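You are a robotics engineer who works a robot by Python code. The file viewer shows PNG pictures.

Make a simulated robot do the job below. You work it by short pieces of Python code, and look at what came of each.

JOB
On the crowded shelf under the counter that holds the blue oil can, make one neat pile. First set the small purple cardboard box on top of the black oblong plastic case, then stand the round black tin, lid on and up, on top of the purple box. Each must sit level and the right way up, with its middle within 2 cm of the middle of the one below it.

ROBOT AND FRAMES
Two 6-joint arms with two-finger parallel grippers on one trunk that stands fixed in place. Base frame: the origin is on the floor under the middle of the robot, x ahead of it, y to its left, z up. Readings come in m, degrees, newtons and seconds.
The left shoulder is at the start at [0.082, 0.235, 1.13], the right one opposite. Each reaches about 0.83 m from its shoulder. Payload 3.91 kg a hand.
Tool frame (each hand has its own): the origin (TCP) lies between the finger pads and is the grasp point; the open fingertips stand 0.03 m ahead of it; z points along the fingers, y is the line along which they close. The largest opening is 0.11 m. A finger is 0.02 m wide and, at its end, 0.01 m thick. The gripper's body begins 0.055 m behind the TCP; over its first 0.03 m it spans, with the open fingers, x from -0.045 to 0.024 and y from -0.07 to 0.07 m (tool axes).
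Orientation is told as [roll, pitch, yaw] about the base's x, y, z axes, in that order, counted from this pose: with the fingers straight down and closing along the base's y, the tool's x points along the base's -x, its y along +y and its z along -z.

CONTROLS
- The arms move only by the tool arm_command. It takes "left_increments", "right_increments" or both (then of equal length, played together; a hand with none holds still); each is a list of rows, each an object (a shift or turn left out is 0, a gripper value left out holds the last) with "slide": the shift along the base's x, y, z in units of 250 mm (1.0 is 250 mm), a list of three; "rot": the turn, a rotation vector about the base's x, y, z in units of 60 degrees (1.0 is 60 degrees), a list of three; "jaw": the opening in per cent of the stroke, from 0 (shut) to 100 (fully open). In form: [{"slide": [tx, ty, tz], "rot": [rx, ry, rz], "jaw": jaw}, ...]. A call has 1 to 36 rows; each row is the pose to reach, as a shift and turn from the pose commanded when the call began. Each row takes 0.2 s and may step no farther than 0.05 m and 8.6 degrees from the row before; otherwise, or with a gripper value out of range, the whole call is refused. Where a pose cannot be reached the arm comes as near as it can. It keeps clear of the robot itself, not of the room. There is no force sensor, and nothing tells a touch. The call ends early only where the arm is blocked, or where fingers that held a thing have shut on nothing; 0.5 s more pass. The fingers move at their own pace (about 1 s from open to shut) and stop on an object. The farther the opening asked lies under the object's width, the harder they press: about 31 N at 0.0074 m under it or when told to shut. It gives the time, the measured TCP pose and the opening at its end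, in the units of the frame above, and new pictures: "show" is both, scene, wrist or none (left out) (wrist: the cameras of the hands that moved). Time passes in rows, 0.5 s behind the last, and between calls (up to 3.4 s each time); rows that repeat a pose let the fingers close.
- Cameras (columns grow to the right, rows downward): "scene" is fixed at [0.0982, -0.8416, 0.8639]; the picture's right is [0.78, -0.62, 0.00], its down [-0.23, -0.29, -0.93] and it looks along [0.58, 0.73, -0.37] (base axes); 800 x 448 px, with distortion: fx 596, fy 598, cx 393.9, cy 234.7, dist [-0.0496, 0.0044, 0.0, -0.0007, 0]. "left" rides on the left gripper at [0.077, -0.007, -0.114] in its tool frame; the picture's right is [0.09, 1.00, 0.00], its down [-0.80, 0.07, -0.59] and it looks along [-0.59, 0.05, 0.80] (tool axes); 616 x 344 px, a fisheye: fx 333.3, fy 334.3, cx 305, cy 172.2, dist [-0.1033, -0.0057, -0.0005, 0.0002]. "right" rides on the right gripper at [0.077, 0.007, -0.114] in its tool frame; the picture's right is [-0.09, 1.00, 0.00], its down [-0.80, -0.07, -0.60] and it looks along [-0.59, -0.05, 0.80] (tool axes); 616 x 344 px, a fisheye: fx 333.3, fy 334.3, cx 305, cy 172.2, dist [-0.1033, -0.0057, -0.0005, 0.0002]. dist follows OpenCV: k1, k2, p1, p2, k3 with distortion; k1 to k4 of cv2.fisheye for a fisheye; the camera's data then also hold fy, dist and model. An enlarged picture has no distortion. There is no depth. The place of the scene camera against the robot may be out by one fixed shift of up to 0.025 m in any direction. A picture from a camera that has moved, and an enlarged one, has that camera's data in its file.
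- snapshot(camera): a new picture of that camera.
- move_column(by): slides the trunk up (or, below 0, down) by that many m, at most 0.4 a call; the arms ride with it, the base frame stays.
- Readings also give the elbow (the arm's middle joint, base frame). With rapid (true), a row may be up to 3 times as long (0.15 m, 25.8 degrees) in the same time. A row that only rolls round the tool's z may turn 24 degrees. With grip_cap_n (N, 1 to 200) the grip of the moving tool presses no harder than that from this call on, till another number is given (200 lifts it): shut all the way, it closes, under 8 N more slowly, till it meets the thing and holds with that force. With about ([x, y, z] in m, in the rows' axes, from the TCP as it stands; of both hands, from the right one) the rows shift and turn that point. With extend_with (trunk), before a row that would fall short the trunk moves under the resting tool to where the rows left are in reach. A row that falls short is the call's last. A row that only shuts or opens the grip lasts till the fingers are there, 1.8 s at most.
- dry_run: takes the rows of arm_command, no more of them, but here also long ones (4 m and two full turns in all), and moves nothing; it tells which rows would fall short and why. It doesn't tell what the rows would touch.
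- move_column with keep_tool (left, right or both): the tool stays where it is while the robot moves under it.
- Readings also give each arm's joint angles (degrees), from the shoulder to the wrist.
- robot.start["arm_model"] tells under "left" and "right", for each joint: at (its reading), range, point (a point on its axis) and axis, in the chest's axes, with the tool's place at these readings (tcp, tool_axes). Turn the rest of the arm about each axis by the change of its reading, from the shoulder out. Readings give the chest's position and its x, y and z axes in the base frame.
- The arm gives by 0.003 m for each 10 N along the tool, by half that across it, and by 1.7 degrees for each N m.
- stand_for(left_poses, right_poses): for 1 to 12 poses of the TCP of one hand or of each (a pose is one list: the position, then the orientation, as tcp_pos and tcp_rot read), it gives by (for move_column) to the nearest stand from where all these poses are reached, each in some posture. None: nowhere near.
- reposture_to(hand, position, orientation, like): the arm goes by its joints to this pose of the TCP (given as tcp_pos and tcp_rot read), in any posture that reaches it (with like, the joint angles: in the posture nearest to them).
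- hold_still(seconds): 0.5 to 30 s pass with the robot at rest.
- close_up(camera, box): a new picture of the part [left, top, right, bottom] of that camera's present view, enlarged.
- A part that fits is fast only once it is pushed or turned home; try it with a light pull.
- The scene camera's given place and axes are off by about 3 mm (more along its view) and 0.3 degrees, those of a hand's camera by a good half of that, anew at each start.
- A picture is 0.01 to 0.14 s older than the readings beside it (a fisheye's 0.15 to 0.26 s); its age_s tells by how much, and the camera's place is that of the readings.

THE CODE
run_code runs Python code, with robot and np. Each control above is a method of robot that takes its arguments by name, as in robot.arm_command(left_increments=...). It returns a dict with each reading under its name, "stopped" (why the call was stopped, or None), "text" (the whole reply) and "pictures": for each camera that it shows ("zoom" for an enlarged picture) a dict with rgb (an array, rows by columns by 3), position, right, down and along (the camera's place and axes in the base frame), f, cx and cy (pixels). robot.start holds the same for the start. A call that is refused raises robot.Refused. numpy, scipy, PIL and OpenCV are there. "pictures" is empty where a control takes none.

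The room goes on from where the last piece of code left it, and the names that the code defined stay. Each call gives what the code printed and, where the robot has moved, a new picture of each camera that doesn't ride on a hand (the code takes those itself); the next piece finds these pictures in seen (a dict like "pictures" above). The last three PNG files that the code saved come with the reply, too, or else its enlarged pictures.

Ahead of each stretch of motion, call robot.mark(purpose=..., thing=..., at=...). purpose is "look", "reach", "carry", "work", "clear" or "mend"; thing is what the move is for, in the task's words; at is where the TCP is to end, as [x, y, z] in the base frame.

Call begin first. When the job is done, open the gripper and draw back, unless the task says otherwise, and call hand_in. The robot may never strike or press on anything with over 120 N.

Request:
begin()

```text
The code runs in /workdir/runs/start0.
time_s: 0.0
left_tcp_pos: [0.4248, 0.2341, 0.692]
left_tcp_rot: [0.1, 0.1, 0.0]
left_width: 0.1099
left_joint angles: [7.9, 2.2, 0.0, 106.0, 2.5, -113.6, 2.6]
left_elbow: [0.1485, 0.2469, 0.784]
right_tcp_pos: [0.3789, -0.3908, 0.6933]
right_tcp_rot: [0.2, 0.0, -0.1]
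right_width: 0.1099
right_joint angles: [-1.2, 32.8, 0.0, 106.9, 33.7, -102.9, 9.0]
right_elbow: [0.0937, -0.424, 0.8353]
trunk travel left (down, up): [-0.625, 0.315]
chest position: [0.0028, -0.0015, 1.129]
chest axes: [[1.0, -0.0002, -0.0027], [0.0002, 1.0, 0.0009], [0.0027, -0.0009, 1.0]]
at 0 s; pictures: scene
```

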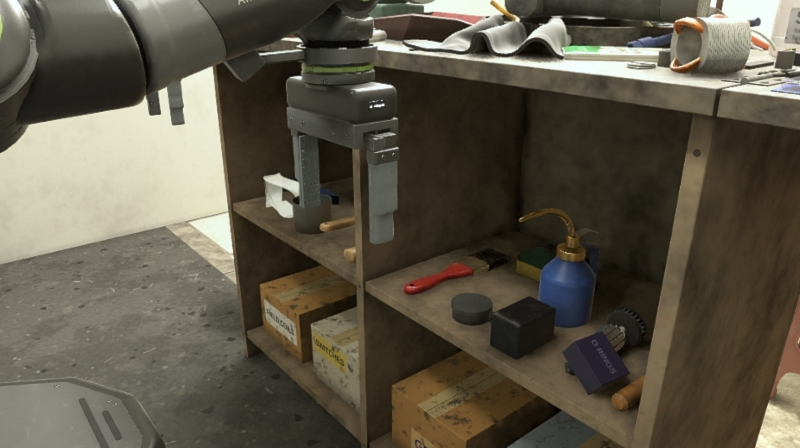

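```python
print(robot.start.keys())
print(robot.start['arm_model'])
from PIL import Image
r=robot.close_up(camera='scene',box=[400,200,700,430])
print(r['text'])
z=r['pictures']['zoom']
print({k:v for k,v in z.items() if k!='rgb'}, z['rgb'].shape)
Image.fromarray(z['rgb']).save('z0.png')
for c in ['left','right']:
    r=robot.snapshot(camera=c)
    p=r['pictures'][c]
    print({k:v for k,v in p.items() if k!='rgb'})
    Image.fromarray(p['rgb']).save(c+'0.png')
```

```text
dict_keys(['stopped', 'text', 'time_s', 'left_tcp_pos', 'left_tcp_rot', 'left_width', 'left_joint angles', 'left_elbow', 'right_tcp_pos', 'right_tcp_rot', 'right_width', 'right_joint angles', 'right_elbow', 'trunk travel left (down, up)', 'chest position', 'chest axes', 'pictures', 'arm_model'])
{'left': {'at': [7.88, 2.15, 0.0, 106.04, 2.46, -113.57, 2.65], 'range': [[-66.0, 170.0], [-23.0, 147.0], [0.0, 0.0], [2.0, 144.0], [-164.0, 164.0], [-115.0, 115.0], [-172.0, 172.0]], 'point': [[0.077, 0.1661, 0.0002], [0.0794, 0.236, 0.0003], [0.0937, 0.2396, -0.1036], [0.147, 0.2474, -0.3435], [0.2399, 0.2439, -0.3243], [0.4201, 0.2357, -0.2446], [0.4203, 0.2356, -0.2996]], 'axis': [[0.0007, -0.9691, -0.2465], [0.9902, -0.0338, 0.1355], [0.0, 0.0, 0.0], [-0.0288, -0.9988, -0.0386], [-0.9139, 0.042, -0.4038], [-0.0462, -0.9989, 0.0007], [-0.0043, 0.0009, 1.0]], 'slides': [False, False, False, False, False, False, False], 'tcp': [0.4209, 0.2355, -0.4346], 'tool_axes': [[-1.0, 0.0, -0.0043], [0.0, 1.0, -0.0009], [0.0043, -0.0009, -1.0]]}, 'right': {'at': [-1.16, 32.76, 0.0, 106.87, 33.72, -102.93, 9.0], 'range': [[-66.0, 170.0], [-23.0, 147.0], [0.0, 0.0], [2.0, 144.0], [-164.0, 164.0], [-115.0, 115.0], [-172.0, 172.0]], 'point': [[0.077, -0.1639, 0.0005], [0.0766, -0.2339, 0.0006], [0.0749, -0.2908, -0.0876],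 [0.0907, -0.4237, -0.2938], [0.1854, -0.42, -0.2889], [0.3751, -0.3899, -0.244], [0.3753, -0.3899, -0.299]], 'axis': [[-0.0007, -0.9687, 0.2483], [-0.9998, 0.005, 0.0169], [0.0, 0.0, 0.0], [0.0049, -0.8404, 0.5419], [0.9617, 0.1524, 0.2277], [0.1562, -0.9877, 0.0016], [0.0043, -0.001, -1.0]], 'slides': [False, False, False, False, False, False, False], 'tcp': [0.3759, -0.3901, -0.434], 'tool_axes': [[-1.0, 0.0002, -0.0043], [0.0002, 1.0, -0.0009], [0.0043, -0.001, -1.0]]}}
1.92 times; it has an f, cx and cy of its own
{'position': array([ 0.0982, -0.8416,  0.8639]), 'right': array([ 0.7822, -0.6231,  0.    ]), 'down': array([-0.2325, -0.2919, -0.9277]), 'along': array([ 0.578 ,  0.7256, -0.3732]), 'f': 1143.5, 'cx': 94.5, 'cy': 67.2, 'age_s': 0.09} (448, 800, 3)
{'position': array([0.3481, 0.2268, 0.8078]), 'right': array([-0.0883,  0.9961,  0.0015]), 'down': array([0.8021, 0.0702, 0.593 ]), 'along': array([ 0.5906,  0.0536, -0.8052]), 'f': 333.3, 'cx': 305.0, 'cy': 172.2, 'fy': 334.3, 'dist': array([-0.1033, -0.0057, -0.0005,  0.0002]), 'model': 'fisheye', 'age_s': 0.249}
{'position': array([ 0.3035, -0.3846,  0.8058]), 'right': array([8.860e-02, 9.961e-01, 8.000e-04]), 'down': array([ 0.8023, -0.0718,  0.5927]), 'along': array([ 0.5904, -0.0519, -0.8055]), 'f': 333.3, 'cx': 305.0, 'cy': 172.2, 'fy': 334.3, 'dist': array([-0.1033, -0.0057, -0.0005,  0.0002]), 'model': 'fisheye', 'age_s': 0.205}
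at 0 s; pictures: z0.png, left0.png, right0.png
```

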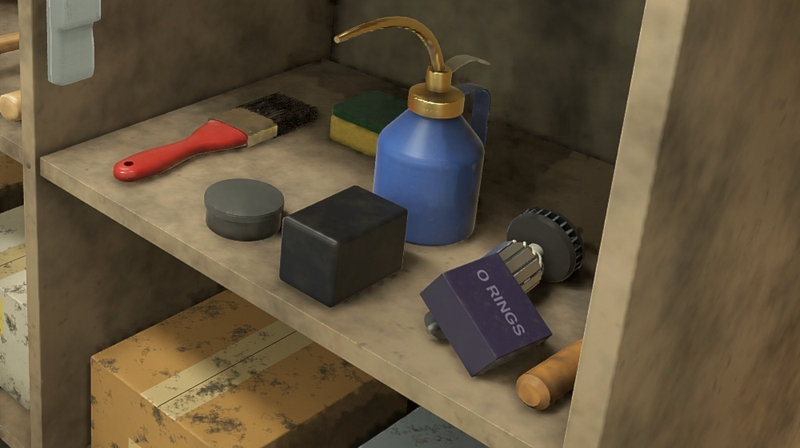

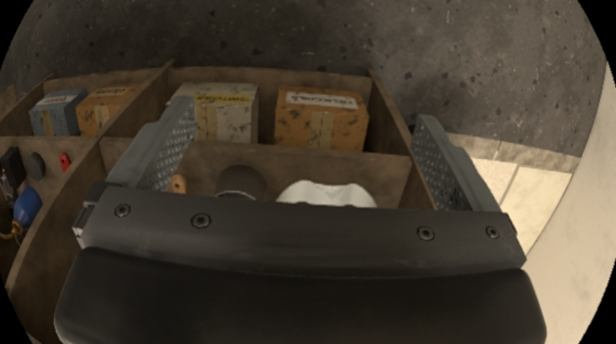

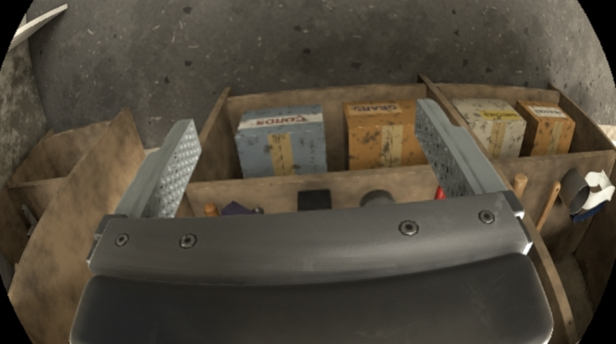

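```python
Z={}
def cu(name,cam,box):
    r=robot.close_up(camera=cam,box=box)
    z=r['pictures']['zoom']; Z[name]=z
    Image.fromarray(z['rgb']).save(name+'.png')
    print(name,r['text'],{k:(v.tolist() if hasattr(v,'tolist') else v) for k,v in z.items() if k!='rgb'},z['rgb'].shape)
    return z
Z['z0']=z
cu('s_box','scene',[540,300,680,420])
cu('s_case','scene',[440,275,580,365])
cu('r_a','right',[180,150,460,230])
```

```text
s_box 3.66 times; it has an f, cx and cy of its own {'position': [0.0982, -0.8416, 0.8639], 'right': [0.7822, -0.6231, 0.0], 'down': [-0.2325, -0.2919, -0.9277], 'along': [0.578, 0.7256, -0.3732], 'f': 2179.3, 'cx': -400.7, 'cy': -239.0, 'age_s': 0.09} (448, 800, 3)
s_case 4.94 times; it has an f, cx and cy of its own {'position': [0.0982, -0.8416, 0.8639], 'right': [0.7822, -0.6231, 0.0], 'down': [-0.2325, -0.2919, -0.9277], 'along': [0.578, 0.7256, -0.3732], 'f': 2944.6, 'cx': -177.5, 'cy': -198.6, 'age_s': 0.09} (448, 800, 3)
r_a 1.99 times; it has an f, cx and cy of its own {'position': [0.3035, -0.3846, 0.8058], 'right': [0.0886, 0.9961, 0.0008], 'down': [0.8023, -0.0718, 0.5927], 'along': [0.5904, -0.0519, -0.8055], 'f': 661.9, 'cx': 268.6, 'cy': 267.8, 'age_s': 0.205} (616, 616, 3)
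at 0 s; pictures: s_box.png, s_case.png, r_a.png
```

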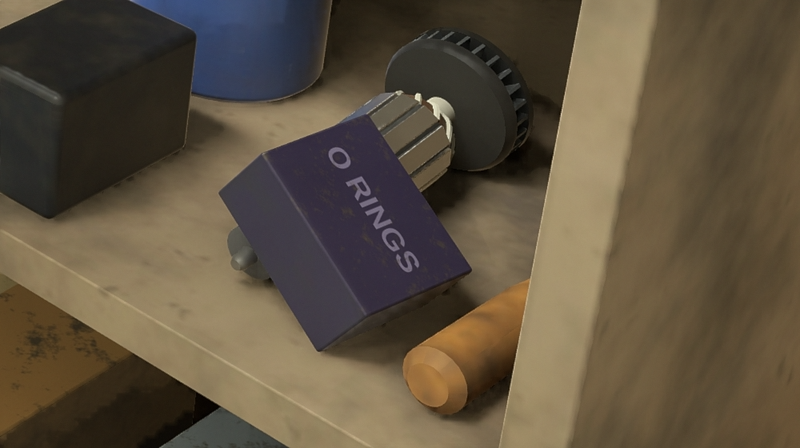

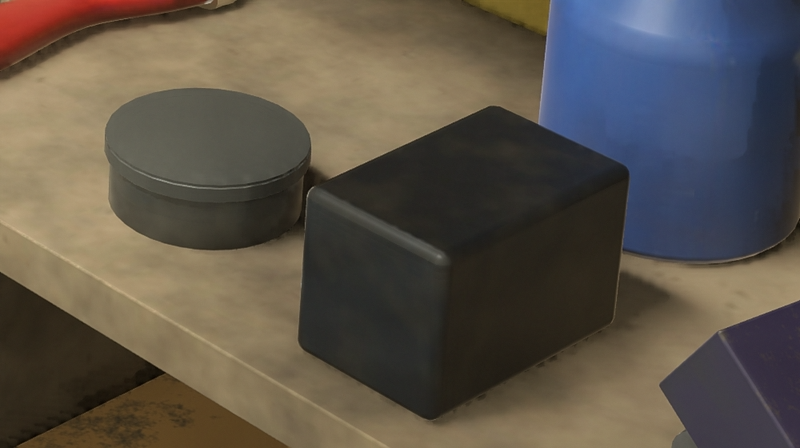

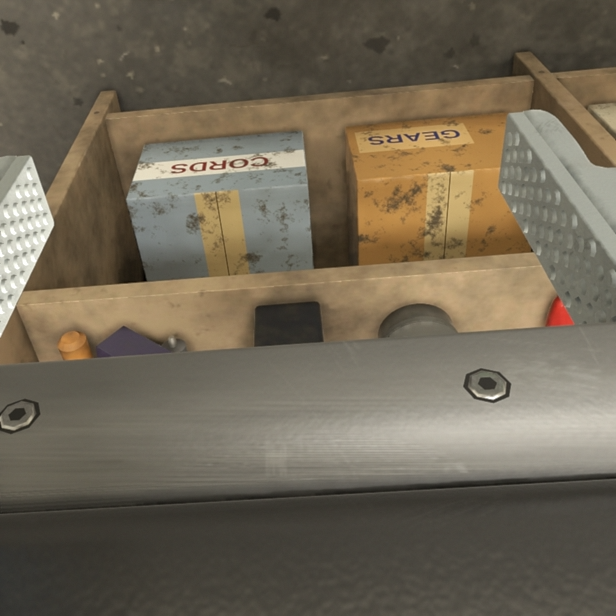

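```python
cu('r_b','right',[195,165,345,225])
cu('l_a','left',[0,125,110,255])
cu('s_grip','scene',[270,110,430,260])
```

```text
r_b 3.91 times; it has an f, cx and cy of its own {'position': [0.3035, -0.3846, 0.8058], 'right': [0.0886, 0.9961, 0.0008], 'down': [0.8023, -0.0718, 0.5927], 'along': [0.5904, -0.0519, -0.8055], 'f': 1301.9, 'cx': 457.0, 'cy': 213.3, 'age_s': 0.205} (616, 616, 3)
l_a 1.59 times; it has an f, cx and cy of its own {'position': [0.3481, 0.2268, 0.8078], 'right': [-0.0883, 0.9961, 0.0015], 'down': [0.8021, 0.0702, 0.593], 'along': [0.5906, 0.0536, -0.8052], 'f': 531.1, 'cx': 986.7, 'cy': 245.6, 'age_s': 0.249} (616, 616, 3)
s_grip 2.99 times; it has an f, cx and cy of its own {'position': [0.0982, -0.8416, 0.8639], 'right': [0.7822, -0.6231, 0.0], 'down': [-0.2325, -0.2919, -0.9277], 'along': [0.578, 0.7256, -0.3732], 'f': 1779.8, 'cx': 531.5, 'cy': 372.5, 'age_s': 0.09} (448, 800, 3)
at 0 s; pictures: r_b.png, l_a.png, s_grip.png
```

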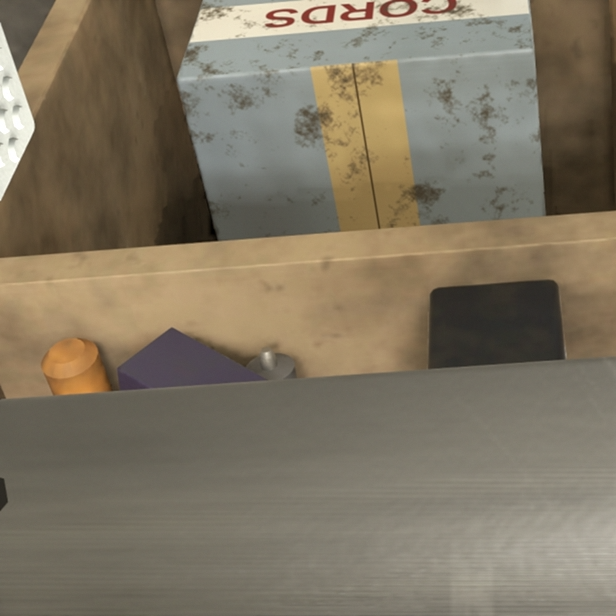

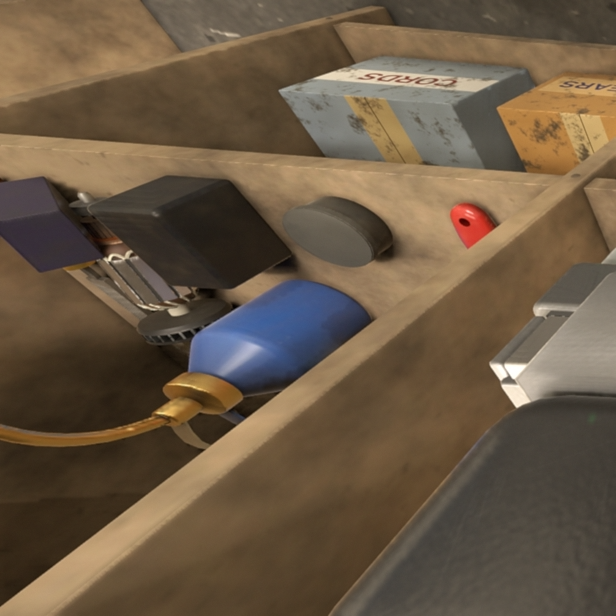

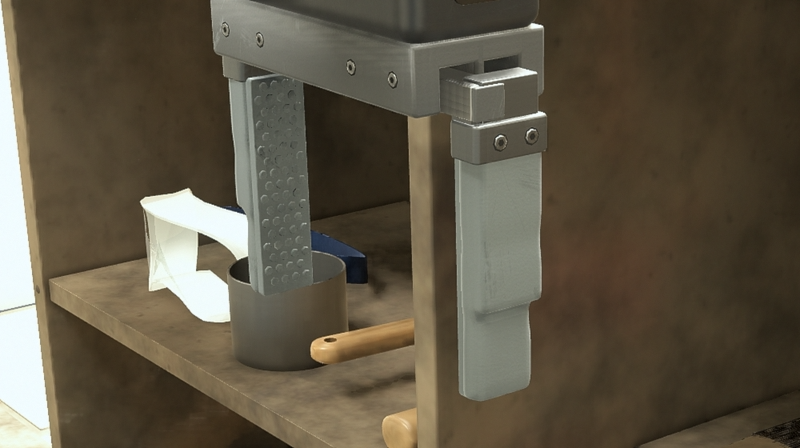

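```python
import cv2
np.set_printoptions(precision=4,suppress=True)
def ray(p,u,v):
    if 'dist' in p:
        K=np.array([[p['f'],0,p['cx']],[0,p.get('fy',p['f']),p['cy']],[0,0,1.]])
        pt=np.array([[[u,v]]],float)
        if p.get('model')=='fisheye':
            x,y=cv2.fisheye.undistortPoints(pt,K,np.array(p['dist'],float)).ravel()
        else:
            x,y=cv2.undistortPoints(pt,K,np.array(p['dist'],float)).ravel()
    else:
        x=(u-p['cx'])/p['f']; y=(v-p['cy'])/p['f']
    d=x*np.array(p['right'])+y*np.array(p['down'])+np.array(p['along'])
    return np.array(p['position'],float),d/np.linalg.norm(d)
def proj(p,X,off=0):
    d=np.array(X,float)-np.array(p['position'])-off
    c=np.array([d@p['right'],d@p['down'],d@p['along']])
    if 'dist' in p:
        K=np.array([[p['f'],0,p['cx']],[0,p.get('fy',p['f']),p['cy']],[0,0,1.]])
        if p.get('model')=='fisheye':
            return cv2.fisheye.projectPoints(c.reshape(1,1,3),np.zeros(3),np.zeros(3),K,np.array(p['dist'],float))[0].ravel()
        return cv2.projectPoints(c.reshape(1,1,3),np.zeros(3),np.zeros(3),K,np.array(p['dist'],float))[0].ravel()
    return np.array([p['cx']+p['f']*c[0]/c[2],p['cy']+p['f']*c[1]/c[2]])
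def tri(rays):
    A=np.zeros((3,3));b=np.zeros(3)
    for o,d in rays:
        M=np.eye(3)-np.outer(d,d);A+=M;b+=M@o
    X=np.linalg.solve(A,b)
    return X,[round(float(np.linalg.norm(np.cross(X-o,d))),4) for o,d in rays]
def onplane(r,val,ax=2,off=0):
    o,d=r;o=o+off;return o+d*(val-o[ax])/d[ax]
g=Z['s_grip']
for X,uv in [([.3689,-.3358,.6633],(265,296)),([.3889,-.3358,.6633],(313,283)),([.3689,-.4558,.6633],(470,402)),([.3889,-.4558,.6633],(531,388))]:
    print(proj(g,X),uv)
print({k:v for k,v in robot.start['pictures']['scene'].items() if k!='rgb'})
# case bottom front corners
print('case FR',tri([ray(Z['s_case'],432,422),ray(Z['r_b'],430,288)]))
print('case FL',tri([ray(Z['s_case'],298,345),ray(Z['r_b'],557,279)]),tri([ray(Z['l_a'],228,179),ray(Z['r_b'],557,279)]))
print('box low',tri([ray(Z['s_box'],319,352),ray(Z['r_b'],172,327)]))
print('box top low',tri([ray(Z['s_box'],367,315),ray(Z['r_b'],118,369)]))
print('rotor tip',tri([ray(Z['s_box'],236,265),ray(Z['r_b'],268,354)]))
```

```text
[223.8619 299.67  ] (265, 296)
[275.3452 287.4808] (313, 283)
[431.763  409.2049] (470, 402)
[487.2235 392.5638] (531, 388)
{'position': array([ 0.0982, -0.8416,  0.8639]), 'right': array([ 0.7822, -0.6231,  0.    ]), 'down': array([-0.2325, -0.2919, -0.9277]), 'along': array([ 0.578 ,  0.7256, -0.3732]), 'f': 596.0, 'cx': 393.9, 'cy': 234.7, 'fy': 598.0, 'dist': array([-0.0496,  0.0044,  0.    , -0.0007,  0.    ]), 'model': 'radial', 'age_s': 0.09}
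case FR (array([ 0.6292, -0.4251,  0.4192]), [0.0062, 0.0062])
case FL (array([ 0.6306, -0.3758,  0.4177]), [0.0065, 0.0065]) (array([ 0.6172, -0.3742,  0.4236]), [0.0005, 0.0005])
box low (array([ 0.6398, -0.5292,  0.4191]), [0.0059, 0.0059])
box top low (array([ 0.6374, -0.5452,  0.4438]), [0.0055, 0.0055])
rotor tip (array([ 0.6478, -0.4906,  0.4287]), [0.005, 0.005])
at 0 s; pictures: none, as the robot has not moved
```

```python
cu('s_lgrip','scene',[120,70,220,135])
cu('l_b','left',[0,140,55,205])
cu('s_top','scene',[340,20,800,280])
```

```text
s_lgrip 6.73 times; it has an f, cx and cy of its own {'position': [0.0982, -0.8416, 0.8639], 'right': [0.7822, -0.6231, 0.0], 'down': [-0.2325, -0.2919, -0.9277], 'along': [0.578, 0.7256, -0.3732], 'f': 4012.0, 'cx': 1922.4, 'cy': 1120.2, 'age_s': 0.09} (448, 800, 3)
l_b 2.74 times; it has an f, cx and cy of its own {'position': [0.3481, 0.2268, 0.8078], 'right': [-0.0883, 0.9961, 0.0015], 'down': [0.8021, 0.0702, 0.593], 'along': [0.5906, 0.0536, -0.8052], 'f': 911.9, 'cx': 1566.3, 'cy': 306.2, 'age_s': 0.249} (616, 616, 3)
s_top 1.68 times; it has an f, cx and cy of its own {'position': [0.0982, -0.8416, 0.8639], 'right': [0.7822, -0.6231, 0.0], 'down': [-0.2325, -0.2919, -0.9277], 'along': [0.578, 0.7256, -0.3732], 'f': 1000.1, 'cx': 93.7, 'cy': 370.3, 'age_s': 0.09} (448, 800, 3)
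at 0 s; pictures: s_lgrip.png, l_b.png, s_top.png
```

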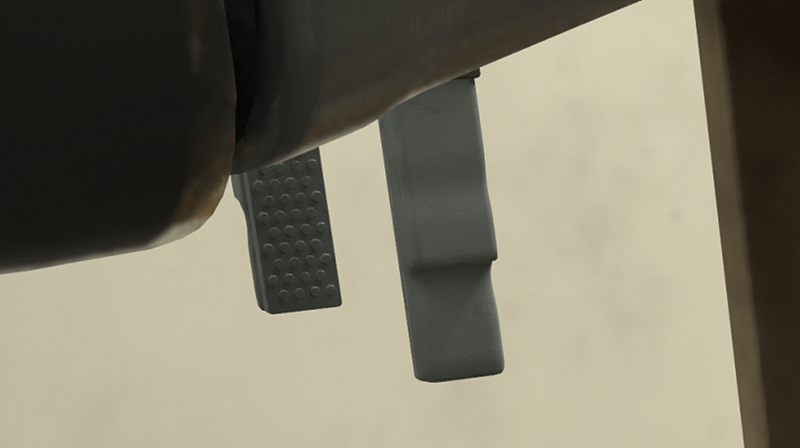

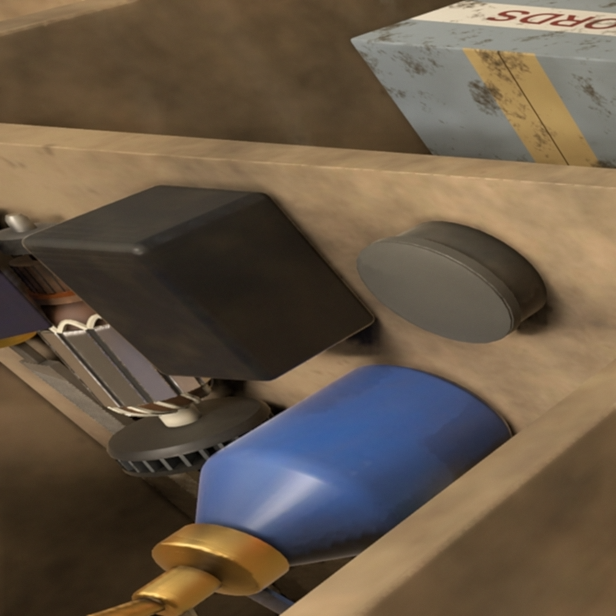

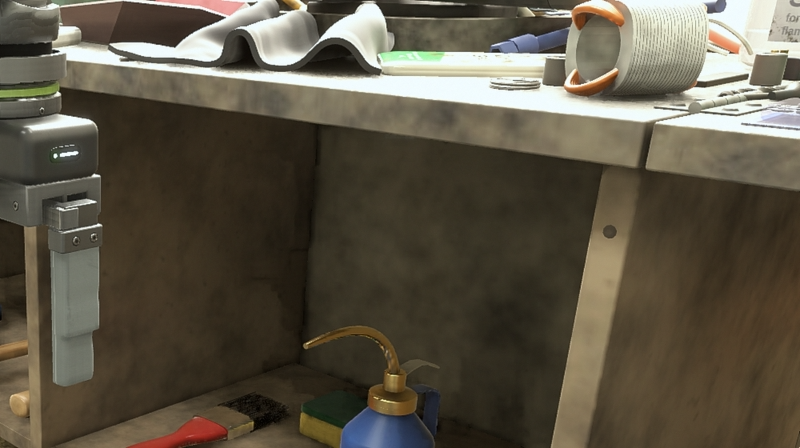

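```python
from scipy.optimize import least_squares
from scipy.spatial.transform import Rotation as Rot
known=[('s_grip',[.3689,-.3358,.6633],(265,296)),('s_grip',[.3889,-.3358,.6633],(313,283)),('s_grip',[.3689,-.4558,.6633],(470,402)),('s_grip',[.3889,-.4558,.6633],(531,388)),
('s_lgrip',[.4148,.2891,.662],(269,314)),('s_lgrip',[.4348,.2891,.662],(342,305)),('s_lgrip',[.4148,.1691,.662],(422,383)),('s_lgrip',[.4348,.1691,.662],(505,373))]
shared=[[('s_case',432,422),('r_b',430,288),('l_b',160,184)],
[('s_case',297,346),('r_b',557,279),('l_b',264,193)],
[('s_box',319,352),('r_b',172,327)],
[('s_box',367,315),('r_b',118,369)],
[('s_box',236,265),('r_b',268,354),('l_b',12,217)],
[('s_case',447,262),('l_b',20,241)],
[('s_case',308,190),('l_b',142,251)],
[('s_case',494,103),('l_b',270,382)],
]
def cam(n,x):
    p=dict(Z[n])
    if n.startswith('s_') or n=='z0':
        R=Rot.from_rotvec(x[3:6]).as_matrix()
        p['position']=p['position']+x[:3]
        for k in['right','down','along']:p[k]=R@p[k]
    return p
def res(x):
    r=[]
    for n,X,uv in known:
        o,d=ray(cam(n,x),*uv); r+=list(np.cross(np.array(X)-o,d)/0.0015)
    for s in shared:
        rs=[ray(cam(n,x),u,v) for n,u,v in s]
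        X,_=tri(rs)
        for o,d in rs:r+=list(np.cross(X-o,d)/0.003)
    r+=list(x[3:6]/0.005)+list(x[:3]/0.015)
    return np.array(r)
S=least_squares(res,np.zeros(6)).x
print(S)
for s in shared: print(tri([ray(cam(n,S),u,v) for n,u,v in s]))
for n,X,uv in known: print(proj(cam(n,S),X),uv)
```

```text
[-0.0099  0.0076 -0.0015  0.0017  0.0031 -0.0011]
(array([ 0.6182, -0.4223,  0.4231]), [0.0012, 0.0004, 0.0013])
(array([ 0.618 , -0.3746,  0.4235]), [0.0008, 0.0004, 0.0006])
(array([ 0.6292, -0.5249,  0.4232]), [0.0002, 0.0002])
(array([ 0.6269, -0.5406,  0.4476]), [0.0, 0.0])
(array([ 0.6354, -0.4872,  0.4337]), [0.0003, 0.0011, 0.0008])
(array([ 0.6187, -0.4224,  0.4718]), [0.0005, 0.0005])
(array([ 0.6195, -0.3742,  0.4715]), [0.0002, 0.0002])
(array([ 0.6953, -0.3745,  0.4723]), [0.0005, 0.0005])
[261.0363 295.2088] (265, 296)
[311.7965 282.9133] (313, 283)
[475.751  403.2877] (470, 402)
[530.2221 386.5537] (531, 388)
[267.262  313.4735] (269, 314)
[342.3344 304.6769] (342, 305)
[424.9037 383.4923] (422, 383)
[504.6776 373.1255] (505, 373)
at 0 s; pictures: none, as the robot has not moved
```

```python
def C(n): return cam(n,S)
def boxpts(x):
    R=Rot.from_rotvec(x[3:6]).as_matrix();h=np.array(x[6:9])/2
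    return lambda s: x[:3]+R@(h*np.array(s))
# axes: a = depth (x), b = long (y), c = thickness
obs=[('s_box',(-1,-1,-1),(319,352)),('s_box',(-1,-1,1),(367,315)),('s_box',(-1,1,-1),(218,192)),('s_box',(-1,1,1),(263,153)),('s_box',(1,1,1),(367,113)),('s_box',(1,-1,1),(473,270)),
('r_b',(-1,-1,-1),(172,327)),('r_b',(-1,-1,1),(118,369)),('l_a',(-1,1,-1),(44,177)),('l_a',(1,1,1),(40,272)),('l_a',(1,1,-1),(103,258))]
def rb(x):
    f=boxpts(x);r=[]
    for n,s,uv in obs:
        o,d=ray(C(n),*uv); r+=list(np.cross(f(s)-o,d)*(1 if n=='s_box' else .5))
    return np.array(r)*1000
o=least_squares(rb,[.65,-.5,.455,.55,0,0,.05,.07,.03]);BX=o.x
print(BX,np.degrees(Rot.from_rotvec(BX[3:6]).as_euler('xyz')),np.abs(o.fun).reshape(-1,3).max(1))
f=boxpts(BX)
for s in [(a,b,c) for a in(-1,1) for b in(-1,1) for c in(-1,1)]:print(s,f(s))
ZS=0.423
print('shelf edge',[onplane(ray(C('z0'),u,v),ZS) for u,v in [(42,158),(300,308),(530,445)]])
print('shelf edge r',[onplane(ray(C('r_a'),u,v),ZS) for u,v in [(20,305),(280,285),(540,266)]])
print('back corner',onplane(ray(C('z0'),331,60),ZS),onplane(ray(C('z0'),612,165),ZS))
# tin
print('tin top centre',tri([ray(C('s_case'),208,137),ray(C('l_b'),435,290)]))
print('handle end',tri([ray(C('s_box'),428,383),ray(C('r_b'),68,352)]))
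print('brush',tri([ray(C('z0'),128,163),ray(C('l_a'),464,222)]))
print('oil cap',tri([ray(C('z0'),438,72),ray(C('l_a'),168,415)]))
for nm,uv in dict(wallL=(603,168),wallR=(640,172),ctr_bot=(645,168),ctr_top=(652,123),ctr_botL=(70,87),ctr_topL=(70,60)).items():
    print(nm,[onplane(ray(C('s_top'),*uv),x,0) for x in (0.56,0.58,0.595)])
```

```text
[ 0.653  -0.5128  0.4527  0.6109  0.0428 -0.068   0.054   0.0569  0.0285] [34.93    3.4545 -2.9362] [1.2171 0.5984 2.3863 1.2477 0.5996 1.1902 1.244  1.167  6.7116 0.6307
 0.4877]
(-1, -1, -1) [ 0.6236 -0.5265  0.4264]
(-1, -1, 1) [ 0.6242 -0.5429  0.4498]
(-1, 1, -1) [ 0.628 -0.48   0.459]
(-1, 1, 1) [ 0.6286 -0.4964  0.4823]
(1, -1, -1) [ 0.6775 -0.5293  0.4232]
(1, -1, 1) [ 0.6781 -0.5456  0.4465]
(1, 1, -1) [ 0.6818 -0.4828  0.4557]
(1, 1, 1) [ 0.6824 -0.4991  0.479 ]
shelf edge [array([ 0.6022, -0.1156,  0.423 ]), array([ 0.6039, -0.4079,  0.423 ]), array([ 0.6025, -0.5812,  0.423 ])]
shelf edge r [array([ 0.6019, -0.5977,  0.423 ]), array([ 0.6004, -0.4023,  0.423 ]), array([ 0.5998, -0.2153,  0.423 ])]
back corner [ 0.9714 -0.1207  0.423 ] [ 0.969  -0.4296  0.423 ]
tin top centre (array([ 0.6556, -0.3022,  0.4436]), [0.0016, 0.0016])
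handle end (array([ 0.6279, -0.563 ,  0.4349]), [0.0, 0.0])
brush (array([ 0.6358, -0.1893,  0.4357]), [0.0008, 0.0008])
oil cap (array([ 0.7621, -0.388 ,  0.5476]), [0.0003, 0.0003])
wallL [array([ 0.56  , -0.619 ,  0.7758]), array([ 0.58  , -0.6099,  0.7721]), array([ 0.595 , -0.603 ,  0.7694])]
wallR [array([ 0.56  , -0.6356,  0.7764]), array([ 0.58  , -0.6272,  0.7728]), array([ 0.595 , -0.6209,  0.77  ])]
ctr_bot [array([ 0.56  , -0.6374,  0.7784]), array([ 0.58  , -0.629 ,  0.7749]), array([ 0.595 , -0.6228,  0.7722])]
ctr_top [array([ 0.56  , -0.6365,  0.7981]), array([ 0.58  , -0.6281,  0.7953]), array([ 0.595 , -0.6218,  0.7933])]
ctr_botL [array([ 0.56  , -0.2141,  0.7788]), array([ 0.58  , -0.1878,  0.7753]), array([ 0.595 , -0.1681,  0.7726])]
ctr_topL [array([ 0.56  , -0.2145,  0.7983]), array([ 0.58  , -0.1882,  0.7956]), array([ 0.595 , -0.1685,  0.7936])]
at 0 s; pictures: none, as the robot has not moved
```

```python
obs=[o_ for o_ in obs if not(o_[0]=='l_a' and o_[1]==(-1,1,-1))]
o=least_squares(rb,BX);BX=o.x
print(BX,np.degrees(Rot.from_rotvec(BX[3:6]).as_euler('xyz')),np.abs(o.fun).reshape(-1,3).max(1))
sc=np.array([(438,68),(435,52),(428,37),(415,26),(398,22),(378,24),(357,31),(337,39)],float)
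scd=np.vstack([np.linspace(sc[i],sc[i+1],10) for i in range(len(sc)-1)])
for uv in [(150,422),(110,432),(60,439),(2,433)]:
    best=min([(tri([ray(C('z0'),*q),ray(C('l_a'),*uv)])[1][0],tuple(q)) for q in scd])
    print(uv,best,tri([ray(C('z0'),*best[1]),ray(C('l_a'),*uv)])[0])
print([onplane(ray(C('z0'),337,39),x,0) for x in(.66,.68,.70,.72)])
print('fan hub',tri([ray(C('s_box'),440,110),ray(C('l_b'),181,420)]))
AM=robot.start['arm_model']
def fk(q,side='right',cz=1.129):
    m=AM[side];R=np.eye(3);t=np.zeros(3);pts=[]
    CR=np.array(robot.start['chest axes']).T;cp=np.array([0.0028,-0.0015,cz])
    for i in range(7):
        p=np.array(m['point'][i]);a=np.array(m['axis'][i])
        pts.append(cp+CR@(R@p+t))
        Ri=Rot.from_rotvec(a*np.radians(q[i]-m['at'][i])).as_matrix()
        t=R@(p-Ri@p)+t;R=R@Ri
    return cp+CR@(R@np.array(m['tcp'])+t),CR@R@np.array(m['tool_axes']).T,pts
R0=np.diag([-1.,1,-1])
def rpy2R(r):return Rot.from_euler('xyz',r,degrees=True).as_matrix()@R0
def R2rpy(R):return Rot.from_matrix(R@R0.T).as_euler('xyz',degrees=True)
print(fk(AM['right']['at'])[:2])
def ik(P,R,cz,q0,side='right'):
    idx=[0,1,3,4,5,6];rg=np.array(AM[side]['range'])[idx]
    def full(x):q=np.zeros(7);q[idx]=x;return q
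    def r(x):
        p,Rr,_=fk(full(x),side,cz);return np.r_[(p-P)*1000,Rot.from_matrix(Rr@R.T).as_rotvec()*200]
    o=least_squares(r,np.clip(np.array(q0,float)[idx],rg[:,0]+.01,rg[:,1]-.01),bounds=(rg[:,0],rg[:,1]))
    return full(o.x),float(np.linalg.norm(o.fun))
def Rx(a):return Rot.from_euler('x',a,degrees=True).as_matrix()
def Ry(a):return Rot.from_euler('y',a,degrees=True).as_matrix()
def Rz(a):return Rot.from_euler('z',a,degrees=True).as_matrix()
for tilt in(0,5,10,15,20):
  for cz in(.65,.72,.8):
    R=Rx(-tilt)@Rz(-90)@R0
    P=np.array([.653,-.517,.44])-R[:,2]*.03
    q,e=ik(P,R,cz,[60,30,0,40,0,-90,-60])
    print(tilt,cz,q.round(0),round(e,1),fk(q,cz=cz)[2][3],fk(q,cz=cz)[2][5])
print([onplane(ray(robot.start['pictures']['scene'],u,v),z) for u,v in[(130,395),(75,378),(160,440)] for z in(.2,.3)])
```

```text
[ 0.6554 -0.5123  0.4517  0.5857 -0.0388 -0.146   0.0481  0.0586  0.029 ] [33.6013  0.2835 -8.5264] [0.1387 0.1346 0.146  0.1488 0.2736 0.1577 0.1762 0.1253 0.4854 0.2124]
(150, 422) (0.0001, (np.float64(359.3333333333333), np.float64(30.22222222222222))) [ 0.7274 -0.3416  0.5752]
(110, 432) (0.0, (np.float64(378.0), np.float64(24.0))) [ 0.7277 -0.3572  0.5842]
(60, 439) (0.0, (np.float64(407.44444444444446), np.float64(24.22222222222222))) [ 0.7283 -0.3816  0.5907]
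(2, 433) (0.0, (np.float64(409.3333333333333), np.float64(24.666666666666668))) [ 0.7125 -0.3944  0.5975]
[array([ 0.66  , -0.3758,  0.5941]), array([ 0.68  , -0.3598,  0.5847]), array([ 0.7   , -0.3438,  0.5753]), array([ 0.72  , -0.3278,  0.566 ])]
fan hub (array([ 0.7541, -0.4869,  0.4475]), [0.0005, 0.0005])
(array([ 0.3775, -0.3913,  0.6936]), array([[-1.    ,  0.0004,  0.0016],
       [ 0.0004,  1.    , -0.0001],
       [-0.0016, -0.    , -1.    ]]))
0 0.65 [  66.   41.    0.   33.   24. -106.   70.] 0.0 [ 0.389  -0.4136  0.5961] [ 0.6531 -0.517   0.66  ]
0 0.72 [ 62.  39.   0.  29.  25. -98.  70.] 0.0 [ 0.3844 -0.4085  0.6373] [ 0.6531 -0.517   0.66  ]
0 0.8 [ 65.  36.   0.   7.  23. -80.  65.] 1.7 [ 0.3994 -0.3876  0.7286] [ 0.6511 -0.516   0.6603]
5 0.65 [  64.   40.    0.   39.   21. -108.   72.] 0.0 [ 0.3871 -0.4105  0.5807] [ 0.6531 -0.4979  0.6592]
5 0.72 [  59.   38.    0.   36.   21. -100.   72.] 0.0 [ 0.3802 -0.4056  0.6203] [ 0.6531 -0.4979  0.6592]
5 0.8 [ 59.  35.   0.  22.  19. -86.  70.] 0.0 [ 0.3848 -0.3903  0.6898] [ 0.6531 -0.4979  0.6592]
10 0.65 [  62.   39.    0.   43.   16. -109.   73.] 0.0 [ 0.3861 -0.4058  0.5678] [ 0.6531 -0.4788  0.6567]
10 0.72 [  57.   36.    0.   41.   16. -101.   74.] 0.0 [ 0.3775 -0.4008  0.6068] [ 0.6531 -0.4788  0.6567]
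10 0.8 [ 55.  33.   0.  30.  15. -88.  73.] 0.0 [ 0.3776 -0.3871  0.6699] [ 0.6531 -0.4788  0.6567]
15 0.65 [  61.   37.    0.   47.   11. -109.   74.] 0.0 [ 0.3855 -0.4     0.556 ] [ 0.6531 -0.4601  0.6525]
15 0.72 [  56.   35.    0.   45.   11. -102.   75.] 0.0 [ 0.3758 -0.3946  0.5949] [ 0.6531 -0.4601  0.6525]
15 0.8 [ 53.  32.   0.  35.  10. -89.  76.] 0.0 [ 0.3732 -0.3815  0.6557] [ 0.6531 -0.4601  0.6525]
20 0.65 [  59.   36.    0.   51.    6. -110.   74.] 0.0 [ 0.3852 -0.3932  0.5448] [ 0.6531 -0.4418  0.6468]
20 0.72 [  54.   33.    0.   48.    6. -102.   76.] 0.0 [ 0.3745 -0.3874  0.5841] [ 0.6531 -0.4418  0.6468]
20 0.8 [ 52.  30.   0.  38.   4. -90.  77.] 0.0 [ 0.3703 -0.3744  0.6441] [ 0.6531 -0.4418  0.6468]
[array([0.2726, 0.1416, 0.2   ]), array([ 0.2464, -0.0065,  0.3   ]), array([0.2047, 0.2589, 0.2   ]), array([0.1886, 0.0932, 0.3   ]), array([ 0.2759, -0.0099,  0.2   ]), array([ 0.2492, -0.1352,  0.3   ])]
at 0 s; pictures: none, as the robot has not moved
```

```python
cu('s_hand','scene',[190,0,430,160])
def draw(name,p,segs=(),pts=(),out=None,scale=1):
    im=np.ascontiguousarray(p['rgb']).copy()
    if scale!=1: im=cv2.resize(im,None,fx=scale,fy=scale,interpolation=cv2.INTER_CUBIC)
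    for a,b in segs:
        L=np.array([proj(p,x) for x in np.linspace(a,b,8)])*scale
        cv2.polylines(im,[np.round(L*16).astype(np.int32)],False,(0,255,0),1,cv2.LINE_AA,4)
    for x in pts:
        u=proj(p,x)*scale;cv2.circle(im,(int(round(u[0])),int(round(u[1]))),2,(255,0,0),-1)
    Image.fromarray(im).save((out or name)+'.png')
T=np.array(robot.start['right_tcp_pos'])
segs=[(T+[dx,0,0],T+[dx,0,.2]) for dx in(-.1,-.05,0,.05)]+[(T+[-.1,0,dz],T+[.05,0,dz]) for dz in(.05,.1,.15,.2)]
draw('s_hand',C('s_hand'),segs,[T+[-.077,.007,.114]])
cu('l_c','left',[0,205,50,260])
cu('s_spout','scene',[505,195,615,275])
```

```text
s_hand 2.76 times; it has an f, cx and cy of its own {'position': [0.0982, -0.8416, 0.8639], 'right': [0.7822, -0.6231, 0.0], 'down': [-0.2325, -0.2919, -0.9277], 'along': [0.578, 0.7256, -0.3732], 'f': 1643.8, 'cx': 634.5, 'cy': 653.5, 'age_s': 0.09} (448, 800, 3)
l_c 2.34 times; it has an f, cx and cy of its own {'position': [0.3481, 0.2268, 0.8078], 'right': [-0.0883, 0.9961, 0.0015], 'down': [0.8021, 0.0702, 0.593], 'along': [0.5906, 0.0536, -0.8052], 'f': 780.3, 'cx': 1468.2, 'cy': 42.4, 'age_s': 0.249} (616, 616, 3)
s_spout 5.58 times; it has an f, cx and cy of its own {'position': [0.0982, -0.8416, 0.8639], 'right': [0.7822, -0.6231, 0.0], 'down': [-0.2325, -0.2919, -0.9277], 'along': [0.578, 0.7256, -0.3732], 'f': 3323.1, 'cx': -531.6, 'cy': 222.5, 'age_s': 0.09} (448, 800, 3)
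at 0 s; pictures: s_hand.png, l_c.png, s_spout.png
```

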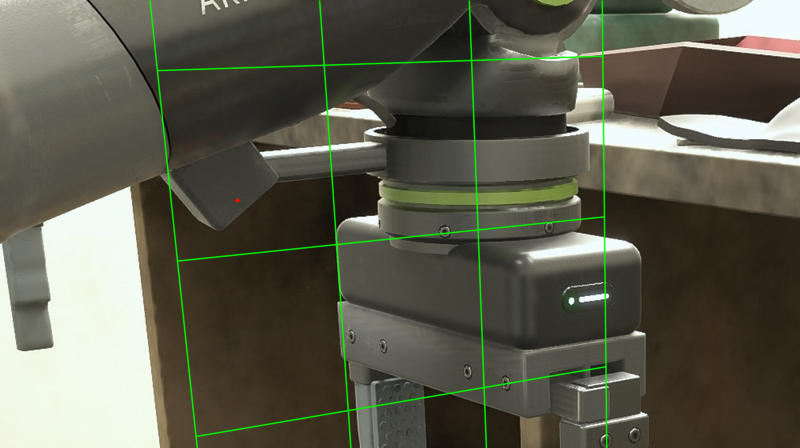

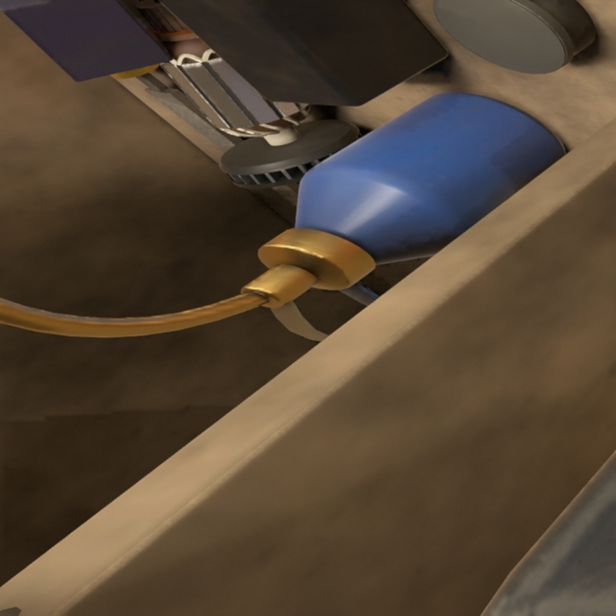

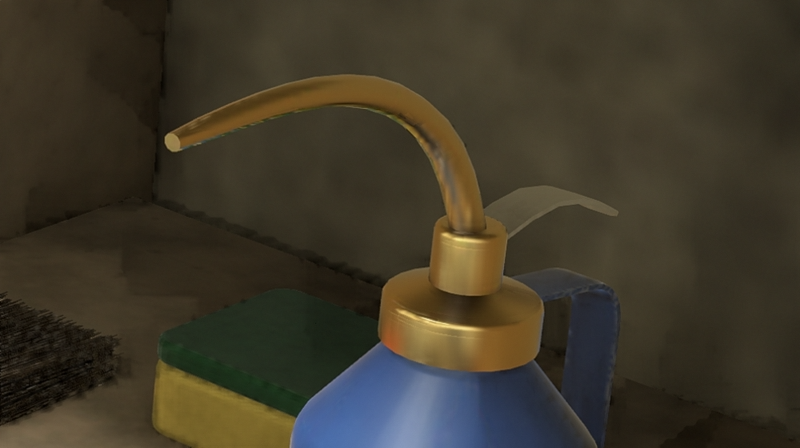

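```python
cap,e=tri([ray(C('s_spout'),469,226),ray(C('l_c'),256,298)]);print(cap,e)
s1=[(467,222),(460,180),(440,135),(410,105),(375,91),(335,90),(290,98),(240,113),(172,143)]
s2=[(250,300),(210,313),(160,323),(110,327),(60,323),(2,311)]
for phi in(160,165,170,175,180,185,190,195):
    u=np.array([np.cos(np.radians(phi)),np.sin(np.radians(phi)),0]);n=np.cross(u,[0,0,1])
    def bp(nm,L):
        out=[]
        for uv in L:
            o,d=ray(C(nm),*uv);out.append(o+d*((cap-o)@n)/(d@n))
        return np.array(out)
    A=bp('s_spout',s1);B=bp('l_c',s2)
    Ad=np.vstack([np.linspace(A[i],A[i+1],20) for i in range(len(A)-1)])
    print(phi,np.array([np.linalg.norm(Ad-b,axis=1).min() for b in B]),A[-1],A[:,2].max())
```

```text
[ 0.7623 -0.3884  0.5511] [0.0002, 0.0002]
160 [0.0001 0.0034 0.005  0.0013 0.0109 0.0236] [ 0.6809 -0.3588  0.5836] 0.5918678471694426
165 [0.0002 0.0025 0.0037 0.0007 0.0062 0.0153] [ 0.6736 -0.3647  0.587 ] 0.593530777921228
170 [0.0004 0.0017 0.0027 0.0011 0.0026 0.0091] [ 0.6653 -0.3713  0.5909] 0.595878682787667
175 [0.0006 0.001  0.0018 0.0011 0.0006 0.0042] [ 0.6556 -0.3791  0.5955] 0.5987792958915689
180 [0.0007 0.0003 0.0009 0.0005 0.0007 0.0005] [ 0.644  -0.3884  0.601 ] 0.6027490797635876
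185 [0.0009 0.0005 0.0008 0.0008 0.0006 0.0019] [ 0.6295 -0.4     0.6078] 0.6082190100768446
190 [0.0011 0.0016 0.0025 0.0021 0.0006 0.0029] [ 0.6106 -0.4152  0.6167] 0.6166686998773935
195 [0.0014 0.003  0.0043 0.0036 0.0018 0.0028] [ 0.5846 -0.436   0.6289] 0.6289145541121601
at 0 s; pictures: none, as the robot has not moved
```

```python
RB=Rot.from_rotvec(BX[3:6]).as_matrix();CB=BX[:3].copy()
def grasp_pose(t,tip_b,RB=RB,CB=CB,yaw=-8.5):
    R=Rz(yaw)@Rx(-t)@Rz(90)@R0
    tip=CB+RB@np.array(tip_b)
    return tip-R[:,2]*.03,R
Pg,Rg=grasp_pose(18,[0,-0.008,-0.003]);print(Pg,R2rpy(Rg))
rel_R=RB.T@Rg;rel_p=RB.T@(Pg-CB)
for cz in(.7,.75,.8,.85,.9):
    q,e=ik(Pg,Rg,cz,[55,30,0,40,0,-90,-100]);print('cz',cz,'grasp',q.round(0),round(e,1))
    for yw in(0,45,70,90):
        Rp=Rz(yw)@rel_R;Pp=np.array([.657,-.398,.4875])+Rz(yw)@rel_p
        q,e=ik(Pp,Rp,cz,q);print('   place',yw,q.round(0),round(e,1),fk(q,cz=cz)[2][3])
    q,e=ik(np.array([.637,-.302,.445]),Ry(-70)@R0,cz,[10,20,0,90,0,-30,0]);print('   tin',q.round(0),round(e,1),fk(q,cz=cz)[2][3])
    q,e=ik(np.array([.639,-.398,.525]),Ry(-70)@R0,cz,q);print('   tinplace',q.round(0),round(e,1),fk(q,cz=cz)[2][3])
```

```text
[ 0.656  -0.5081  0.4733] [ 0.  18.  81.5]
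cz 0.7 grasp [  59.   34.    0.   42.    6. -104.  -98.] 0.0
   place 0 [  53.   12.    0.   63.  -42. -111. -105.] 0.0 [ 0.3865 -0.2668  0.5171]
   place 45 [  36.   19.    0.   96.  -18.  -95. -139.] 0.0 [ 0.311  -0.3277  0.4478]
   place 70 [  30.   30.    0.  102.    9.  -84. -152.] 0.0 [ 0.272  -0.3979  0.4523]
   place 90 [  27.   40.    0.  100.   34.  -73. -167.] 0.0 [ 0.2464 -0.4501  0.4753]
   tin [ 16.  18.   0. 105.   9. -50.  11.] 0.0 [ 0.1982 -0.3371  0.3853]
   tinplace [ 19.  41.   0. 105.  27. -52.  18.] 0.0 [ 0.2078 -0.4571  0.4589]
cz 0.75 grasp [ 57.  32.   0.  38.   6. -98. -97.] 0.0
   place 0 [  51.   11.    0.   58.  -42. -106. -100.] 0.0 [ 0.3754 -0.263   0.5505]
   place 45 [  32.   17.    0.   93.  -20.  -88. -137.] 0.0 [ 0.2896 -0.3189  0.4779]
   place 70 [  25.   27.    0.   99.    6.  -77. -153.] 0.0 [ 0.2512 -0.3847  0.4805]
   place 90 [  23.   36.    0.   97.   31.  -66. -170.] 0.0 [ 0.2299 -0.4352  0.502 ]
   tin [ 13.  15.   0.  99.   8. -41.   8.] 0.0 [ 0.1811 -0.3238  0.4257]
   tinplace [ 16.  36.   0. 101.  24. -45.  14.] 0.0 [ 0.192  -0.4384  0.4861]
cz 0.8 grasp [ 57.  31.   0.  30.   5. -89. -96.] 0.0
   place 0 [  49.    9.    0.   52.  -41. -100.  -94.] 0.0 [ 0.3679 -0.2585  0.5901]
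   place 45 [  28.   15.    0.   88.  -22.  -80. -134.] 0.0 [ 0.2715 -0.31    0.5131]
   place 70 [  22.   24.    0.   95.    3.  -69. -153.] 0.0 [ 0.2335 -0.3708  0.5137]
   place 90 [  20.   33.    0.   93.   28.  -60. -172.] 3.1 [ 0.216 -0.418  0.532]
   tin [ 11.  13.   0.  91.   8. -32.   6.] 0.0 [ 0.1707 -0.3125  0.4699]
   tinplace [ 13.  32.   0.  96.  24. -38.  10.] 0.0 [ 0.1796 -0.4192  0.518 ]
cz 0.85 grasp [ 63.  29.   0.   7.   3. -72. -96.] 1.4
   place 0 [ 48.   8.   0.  43. -41. -94. -88.] 0.0 [ 0.3663 -0.2531  0.6375]
   place 45 [  26.   13.    0.   82.  -25.  -73. -130.] 0.0 [ 0.258  -0.3016  0.553 ]
   place 70 [  20.   22.    0.   89.    1.  -60. -153.] 0.0 [ 0.2203 -0.3571  0.5514]
   place 90 [  17.   29.    0.   88.   23.  -54. -172.] 12.0 [ 0.2053 -0.3975  0.5645]
   tin [ 11.  12.   0.  82.   9. -22.   3.] 0.0 [ 0.1678 -0.3031  0.5172]
   tinplace [ 12.  29.   0.  89.  24. -31.   5.] 0.0 [ 0.172  -0.4006  0.5544]
cz 0.9 grasp [ 59.  27.   0.   7.   3. -66. -94.] 14.9
   place 0 [ 51.   8.   0.  28. -41. -85. -79.] 0.0 [ 0.3763 -0.245   0.6999]
   place 45 [  25.   11.    0.   74.  -28.  -65. -126.] 0.0 [ 0.2505 -0.2939  0.5973]
   place 70 [  18.   19.    0.   81.   -2.  -52. -153.] 0.0 [ 0.2128 -0.3444  0.5933]
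   place 90 [  16.   25.    0.   81.   19.  -46. -172.] 19.9 [ 0.1999 -0.3765  0.6014]
   tin [ 12.  10.   0.  71.  13. -13.  -3.] 0.0 [ 0.1735 -0.2955  0.5672]
   tinplace [ 11.  25.   0.  81.  28. -23.  -3.] 0.0 [ 0.1702 -0.3834  0.5949]
at 0 s; pictures: none, as the robot has not moved
```

```python
from scipy.interpolate import PchipInterpolator
from scipy.spatial.transform import Slerp
def path(wps,vs=0.03,vr=7.0,ease=True):
    """wps: list of (P,R[,step m]); smooth rows through the waypoints"""
    Ps=np.array([w[0] for w in wps]);Rs=Rot.from_matrix(np.array([w[1] for w in wps]))
    rv=(Rs*Rs[0].inv()).as_rotvec()
    dt=[max(np.linalg.norm(Ps[i+1]-Ps[i])/(wps[i+1][2] if len(wps[i+1])>2 else vs),np.degrees((Rs[i+1]*Rs[i].inv()).magnitude())/vr,.3) for i in range(len(wps)-1)]
    t=np.r_[0,np.cumsum(dt)];n=int(np.ceil(t[-1]))+(1 if ease else 0)
    w=np.ones(n)
    if ease and n>2:w[0]=w[-1]=.5
    s=np.cumsum(w)/w.sum()*t[-1]
    fp=PchipInterpolator(t,Ps);fr=PchipInterpolator(t,rv)
    return [(fp(x),(Rot.from_rotvec(fr(x))*Rs[0]).as_matrix()) for x in s]
def rows(poses,P0,R0_,jaw=None):
    out=[]
    for i,(P,R) in enumerate(poses):
        r={'slide':((P-P0)/.25).tolist(),'rot':(np.degrees(Rot.from_matrix(R@R0_.T).as_rotvec())/60).tolist()}
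        if jaw is not None:
            j=jaw[i] if hasattr(jaw,'__len__') else jaw
            if j is not None:r['jaw']=float(j)
        out.append(r)
    return out
def grid(lo,hi,st=.004):
    ax=[np.linspace(a,b,max(2,int(np.ceil((b-a)/st))+1)) for a,b in zip(lo,hi)]
    G=np.stack(np.meshgrid(*ax,indexing='ij'),-1).reshape(-1,3)
    return G[(np.isclose(G,lo)|np.isclose(G,hi)).any(1)]
def cyl(r,z0,z1):
    a=np.linspace(0,2*np.pi,40);return np.array([[r*np.cos(x),r*np.sin(x),z] for x in a for z in np.linspace(z0,z1,12)])
def hand(w):
    h=w/2
    return dict(fing=np.vstack([grid([-.01,h,-.055],[.01,h+.012,.03]),grid([-.01,-h-.012,-.055],[.01,-h,.03])]),
     body=grid([-.045,-.068,-.10],[.024,.068,-.055],.006),cam=grid([.06,-.018,-.145],[.102,.032,-.104],.006),
     wrist=np.vstack([cyl(.04,-.15,-.10),cyl(.048,-.235,-.15)]))
def sd_box(X,c,h,R=np.eye(3)):
    d=np.abs((X-c)@R)-h;return np.linalg.norm(np.maximum(d,0),axis=1)+np.minimum(d.max(1),0)
def sd_cyl(X,a,b,r):
    a=np.array(a);b=np.array(b);L=np.linalg.norm(b-a);u=(b-a)/L;t=(X-a)@u
    d=np.c_[np.linalg.norm(X-a-np.outer(t,u),axis=1)-r,np.abs(t-L/2)-L/2]
    return np.linalg.norm(np.maximum(d,0),axis=1)+np.minimum(d.max(1),0)
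def ab(lo,hi):lo=np.array(lo);hi=np.array(hi);return lambda X:sd_box(X,(lo+hi)/2,(hi-lo)/2)
OB=dict(shelf=ab([.6,-.6,.405],[.97,-.115,.423]),wall=ab([.592,-.625,0],[.97,-.599,.77]),div=ab([.592,-.117,0],[.97,-.09,.77]),top=ab([.57,-1.2,.77],[1.1,.4,.80]),
 case=ab([.617,-.423,.423],[.696,-.373,.473]),tin=lambda X:sd_cyl(X,[.655,-.302,.423],[.655,-.302,.446],.027),
 can=lambda X:sd_cyl(X,[.762,-.388,.423],[.762,-.388,.55],.038),spout=lambda X:sd_cyl(X,[.635,-.392,.602],[.75,-.388,.592],.006),
 core=lambda X:sd_cyl(X,[.68,-.487,.439],[.745,-.487,.4465],.02),shaft=lambda X:sd_cyl(X,[.635,-.487,.4337],[.68,-.487,.439],.011),
 handle=lambda X:sd_cyl(X,[.628,-.563,.435],[.75,-.563,.435],.012),box=lambda X:sd_box(X,CB,BX[6:9]/2,RB))
def check(poses,w,cz,q0,held=None,skip=(),thr=.03):
    H=hand(w)
    if held is not None:H['held']=held
    m={};q=q0;qs=[]
    for i,(P,R) in enumerate(poses):
        for hn,pts in H.items():
            X=P+pts@R.T
            for on,f_ in OB.items():
                if on in skip:continue
                d=f_(X).min()
                if d<m.get((hn,on),(9,))[0]:m[(hn,on)]=(round(float(d),4),i)
        q,e=ik(P,R,cz,q);qs.append(np.r_[q,e])
    qs=np.array(qs)
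    print(len(poses),'rows',{k:v for k,v in m.items() if v[0]<thr})
    print(' qmin',qs.min(0).round(0),'qmax',qs.max(0).round(1),'last',qs[-1].round(0))
    return q
Pg,Rg=grasp_pose(18,[0,-0.012,-0.002])
Pst=np.array([.555,-.497,.53]);Rst=Ry(-25)@Rg
Pab=Pg+[0,0,.045]
P1=T+[0,0,-.17]
pa=path([(P1,R0),(Pst,Rst)]);q=check(pa,.11,1.129-.17,AM['right']['at'])
for cz in(.9,.83,.77):print(ik(Pst,Rst,cz,q))
pb=path([(Pst,Rst),(Pab,Rg),(Pg,Rg,.012)]);q=check(pb,.072,.77,q)
rel_R=RB.T@Rg;rel_p=RB.T@(Pg-CB)
held=(grid(-BX[6:9]/2,BX[6:9]/2)-rel_p)@rel_R
Rp=Rz(87)@rel_R;Pp=np.array([.657,-.398,.4875])+Rz(87)@rel_p
mid=lambda A,B,s:Slerp([0,1],Rot.from_matrix([A,B]))(s).as_matrix()
pc=path([(Pg,Rg),(Pg+[0,0,.025],Rg,.012),(np.array([.615,-.48,.52]),mid(Rg,Rp,.4)),(np.array([.615,-.425,.523]),mid(Rg,Rp,.85)),(Pp+[0,0,.014],Rp,.02)])
q=check(pc,.048,.77,q,held,skip=('box',))
```

```text
13 rows {}
 qmin [   0.   31.    0.   79.   14. -103.  -78.    0.] qmax [ 16.3  32.4   0.  105.5  32.  -74.2   5.    0. ] last [ 16.  32.   0.  79.  14. -74. -78.   0.]
(array([ 17.5088,  36.7005,   0.    ,  86.8389,  17.9861, -83.3096,
       -76.3744]), 2.497268074790596e-13)
(array([ 20.7752,  42.2057,   0.    ,  93.7016,  23.4448, -92.9707,
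       -74.1794]), 2.1005724650590803e-12)
(array([  25.022 ,   46.9383,    0.    ,   97.4365,   28.5744, -100.3549,
        -72.4255]), 3.202749347932325e-13)
9 rows {('fing', 'shelf'): (0.0173, 8), ('fing', 'core'): (0.0086, 8), ('fing', 'shaft'): (0.0174, 8), ('fing', 'handle'): (0.0159, 8), ('fing', 'box'): (0.0118, 8), ('body', 'can'): (0.0296, 8), ('cam', 'wall'): (0.0202, 4), ('wrist', 'top'): (0.0051, 1), ('wrist', 'spout'): (0.022, 8)}
 qmin [  31.   32.    0.   34.    6. -107.  -97.    0.] qmax [ 57.9  43.9   0.   89.8  25.3 -93.8 -77.9   0. ] last [ 57.  32.   0.  34.   6. -94. -97.   0.]
18 rows {('fing', 'shelf'): (0.0241, 0), ('fing', 'case'): (0.0186, 17), ('fing', 'core'): (0.0094, 0), ('fing', 'shaft'): (0.0143, 0), ('fing', 'handle'): (0.0208, 0), ('body', 'spout'): (-0.003, 7), ('cam', 'wall'): (0.0202, 0), ('wrist', 'top'): (0.0215, 5), ('wrist', 'spout'): (0.0217, 5), ('held', 'shelf'): (0.0071, 0), ('held', 'case'): (0.014, 17), ('held', 'core'): (-0.0025, 0), ('held', 'shaft'): (0.0066, 0), ('held', 'handle'): (0.0112, 0)}
 qmin [  21.   32.    0.   35.    6. -103. -167.    0.] qmax [ 57.   37.4   0.  100.8  26.7 -66.9 -96.7   0. ] last [  23.   35.    0.   96.   27.  -67. -167.    0.]
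at 0 s; pictures: none, as the robot has not moved
```

```python
def state(r):
    global ST
    ST=r
    return np.array(r['right_tcp_pos']),rpy2R(r['right_tcp_rot'])
def rep(r):
    print('stopped',r['stopped'],'t',r['time_s'],r['right_tcp_pos'],r['right_tcp_rot'],'w',r['right_width'],r['right_joint angles'],'chest',r['chest position'])
Pst=np.array([.555,-.500,.508])
robot.mark(purpose='reach',thing='small purple cardboard box',at=Pst.tolist())
r=robot.move_column(by=-0.185);rep(r);P,R=state(r)
pa=path([(P,R),(Pst,Rst)])
r=robot.arm_command(right_increments=rows(pa,P,R,jaw=66),show='wrist');rep(r);P,R=state(r)
Image.fromarray(r['pictures']['right']['rgb']).save('w.png')
```

```text
stopped None t 2.7 [0.3801, -0.3916, 0.5094] [0.2, 0.0, -0.1] w 0.1099 [-1.1, 32.8, 0.0, 106.8, 33.8, -103.0, 9.0] chest [0.003, -0.0018, 0.9451]
stopped None t 5.8 [0.5534, -0.4997, 0.5068] [-25.4, 12.8, 74.8] w 0.073 [15.4, 32.4, 0.0, 78.4, 14.0, -72.6, -78.0] chest [0.0028, -0.0007, 0.946]
at 6 s; pictures: scene, w.png
```

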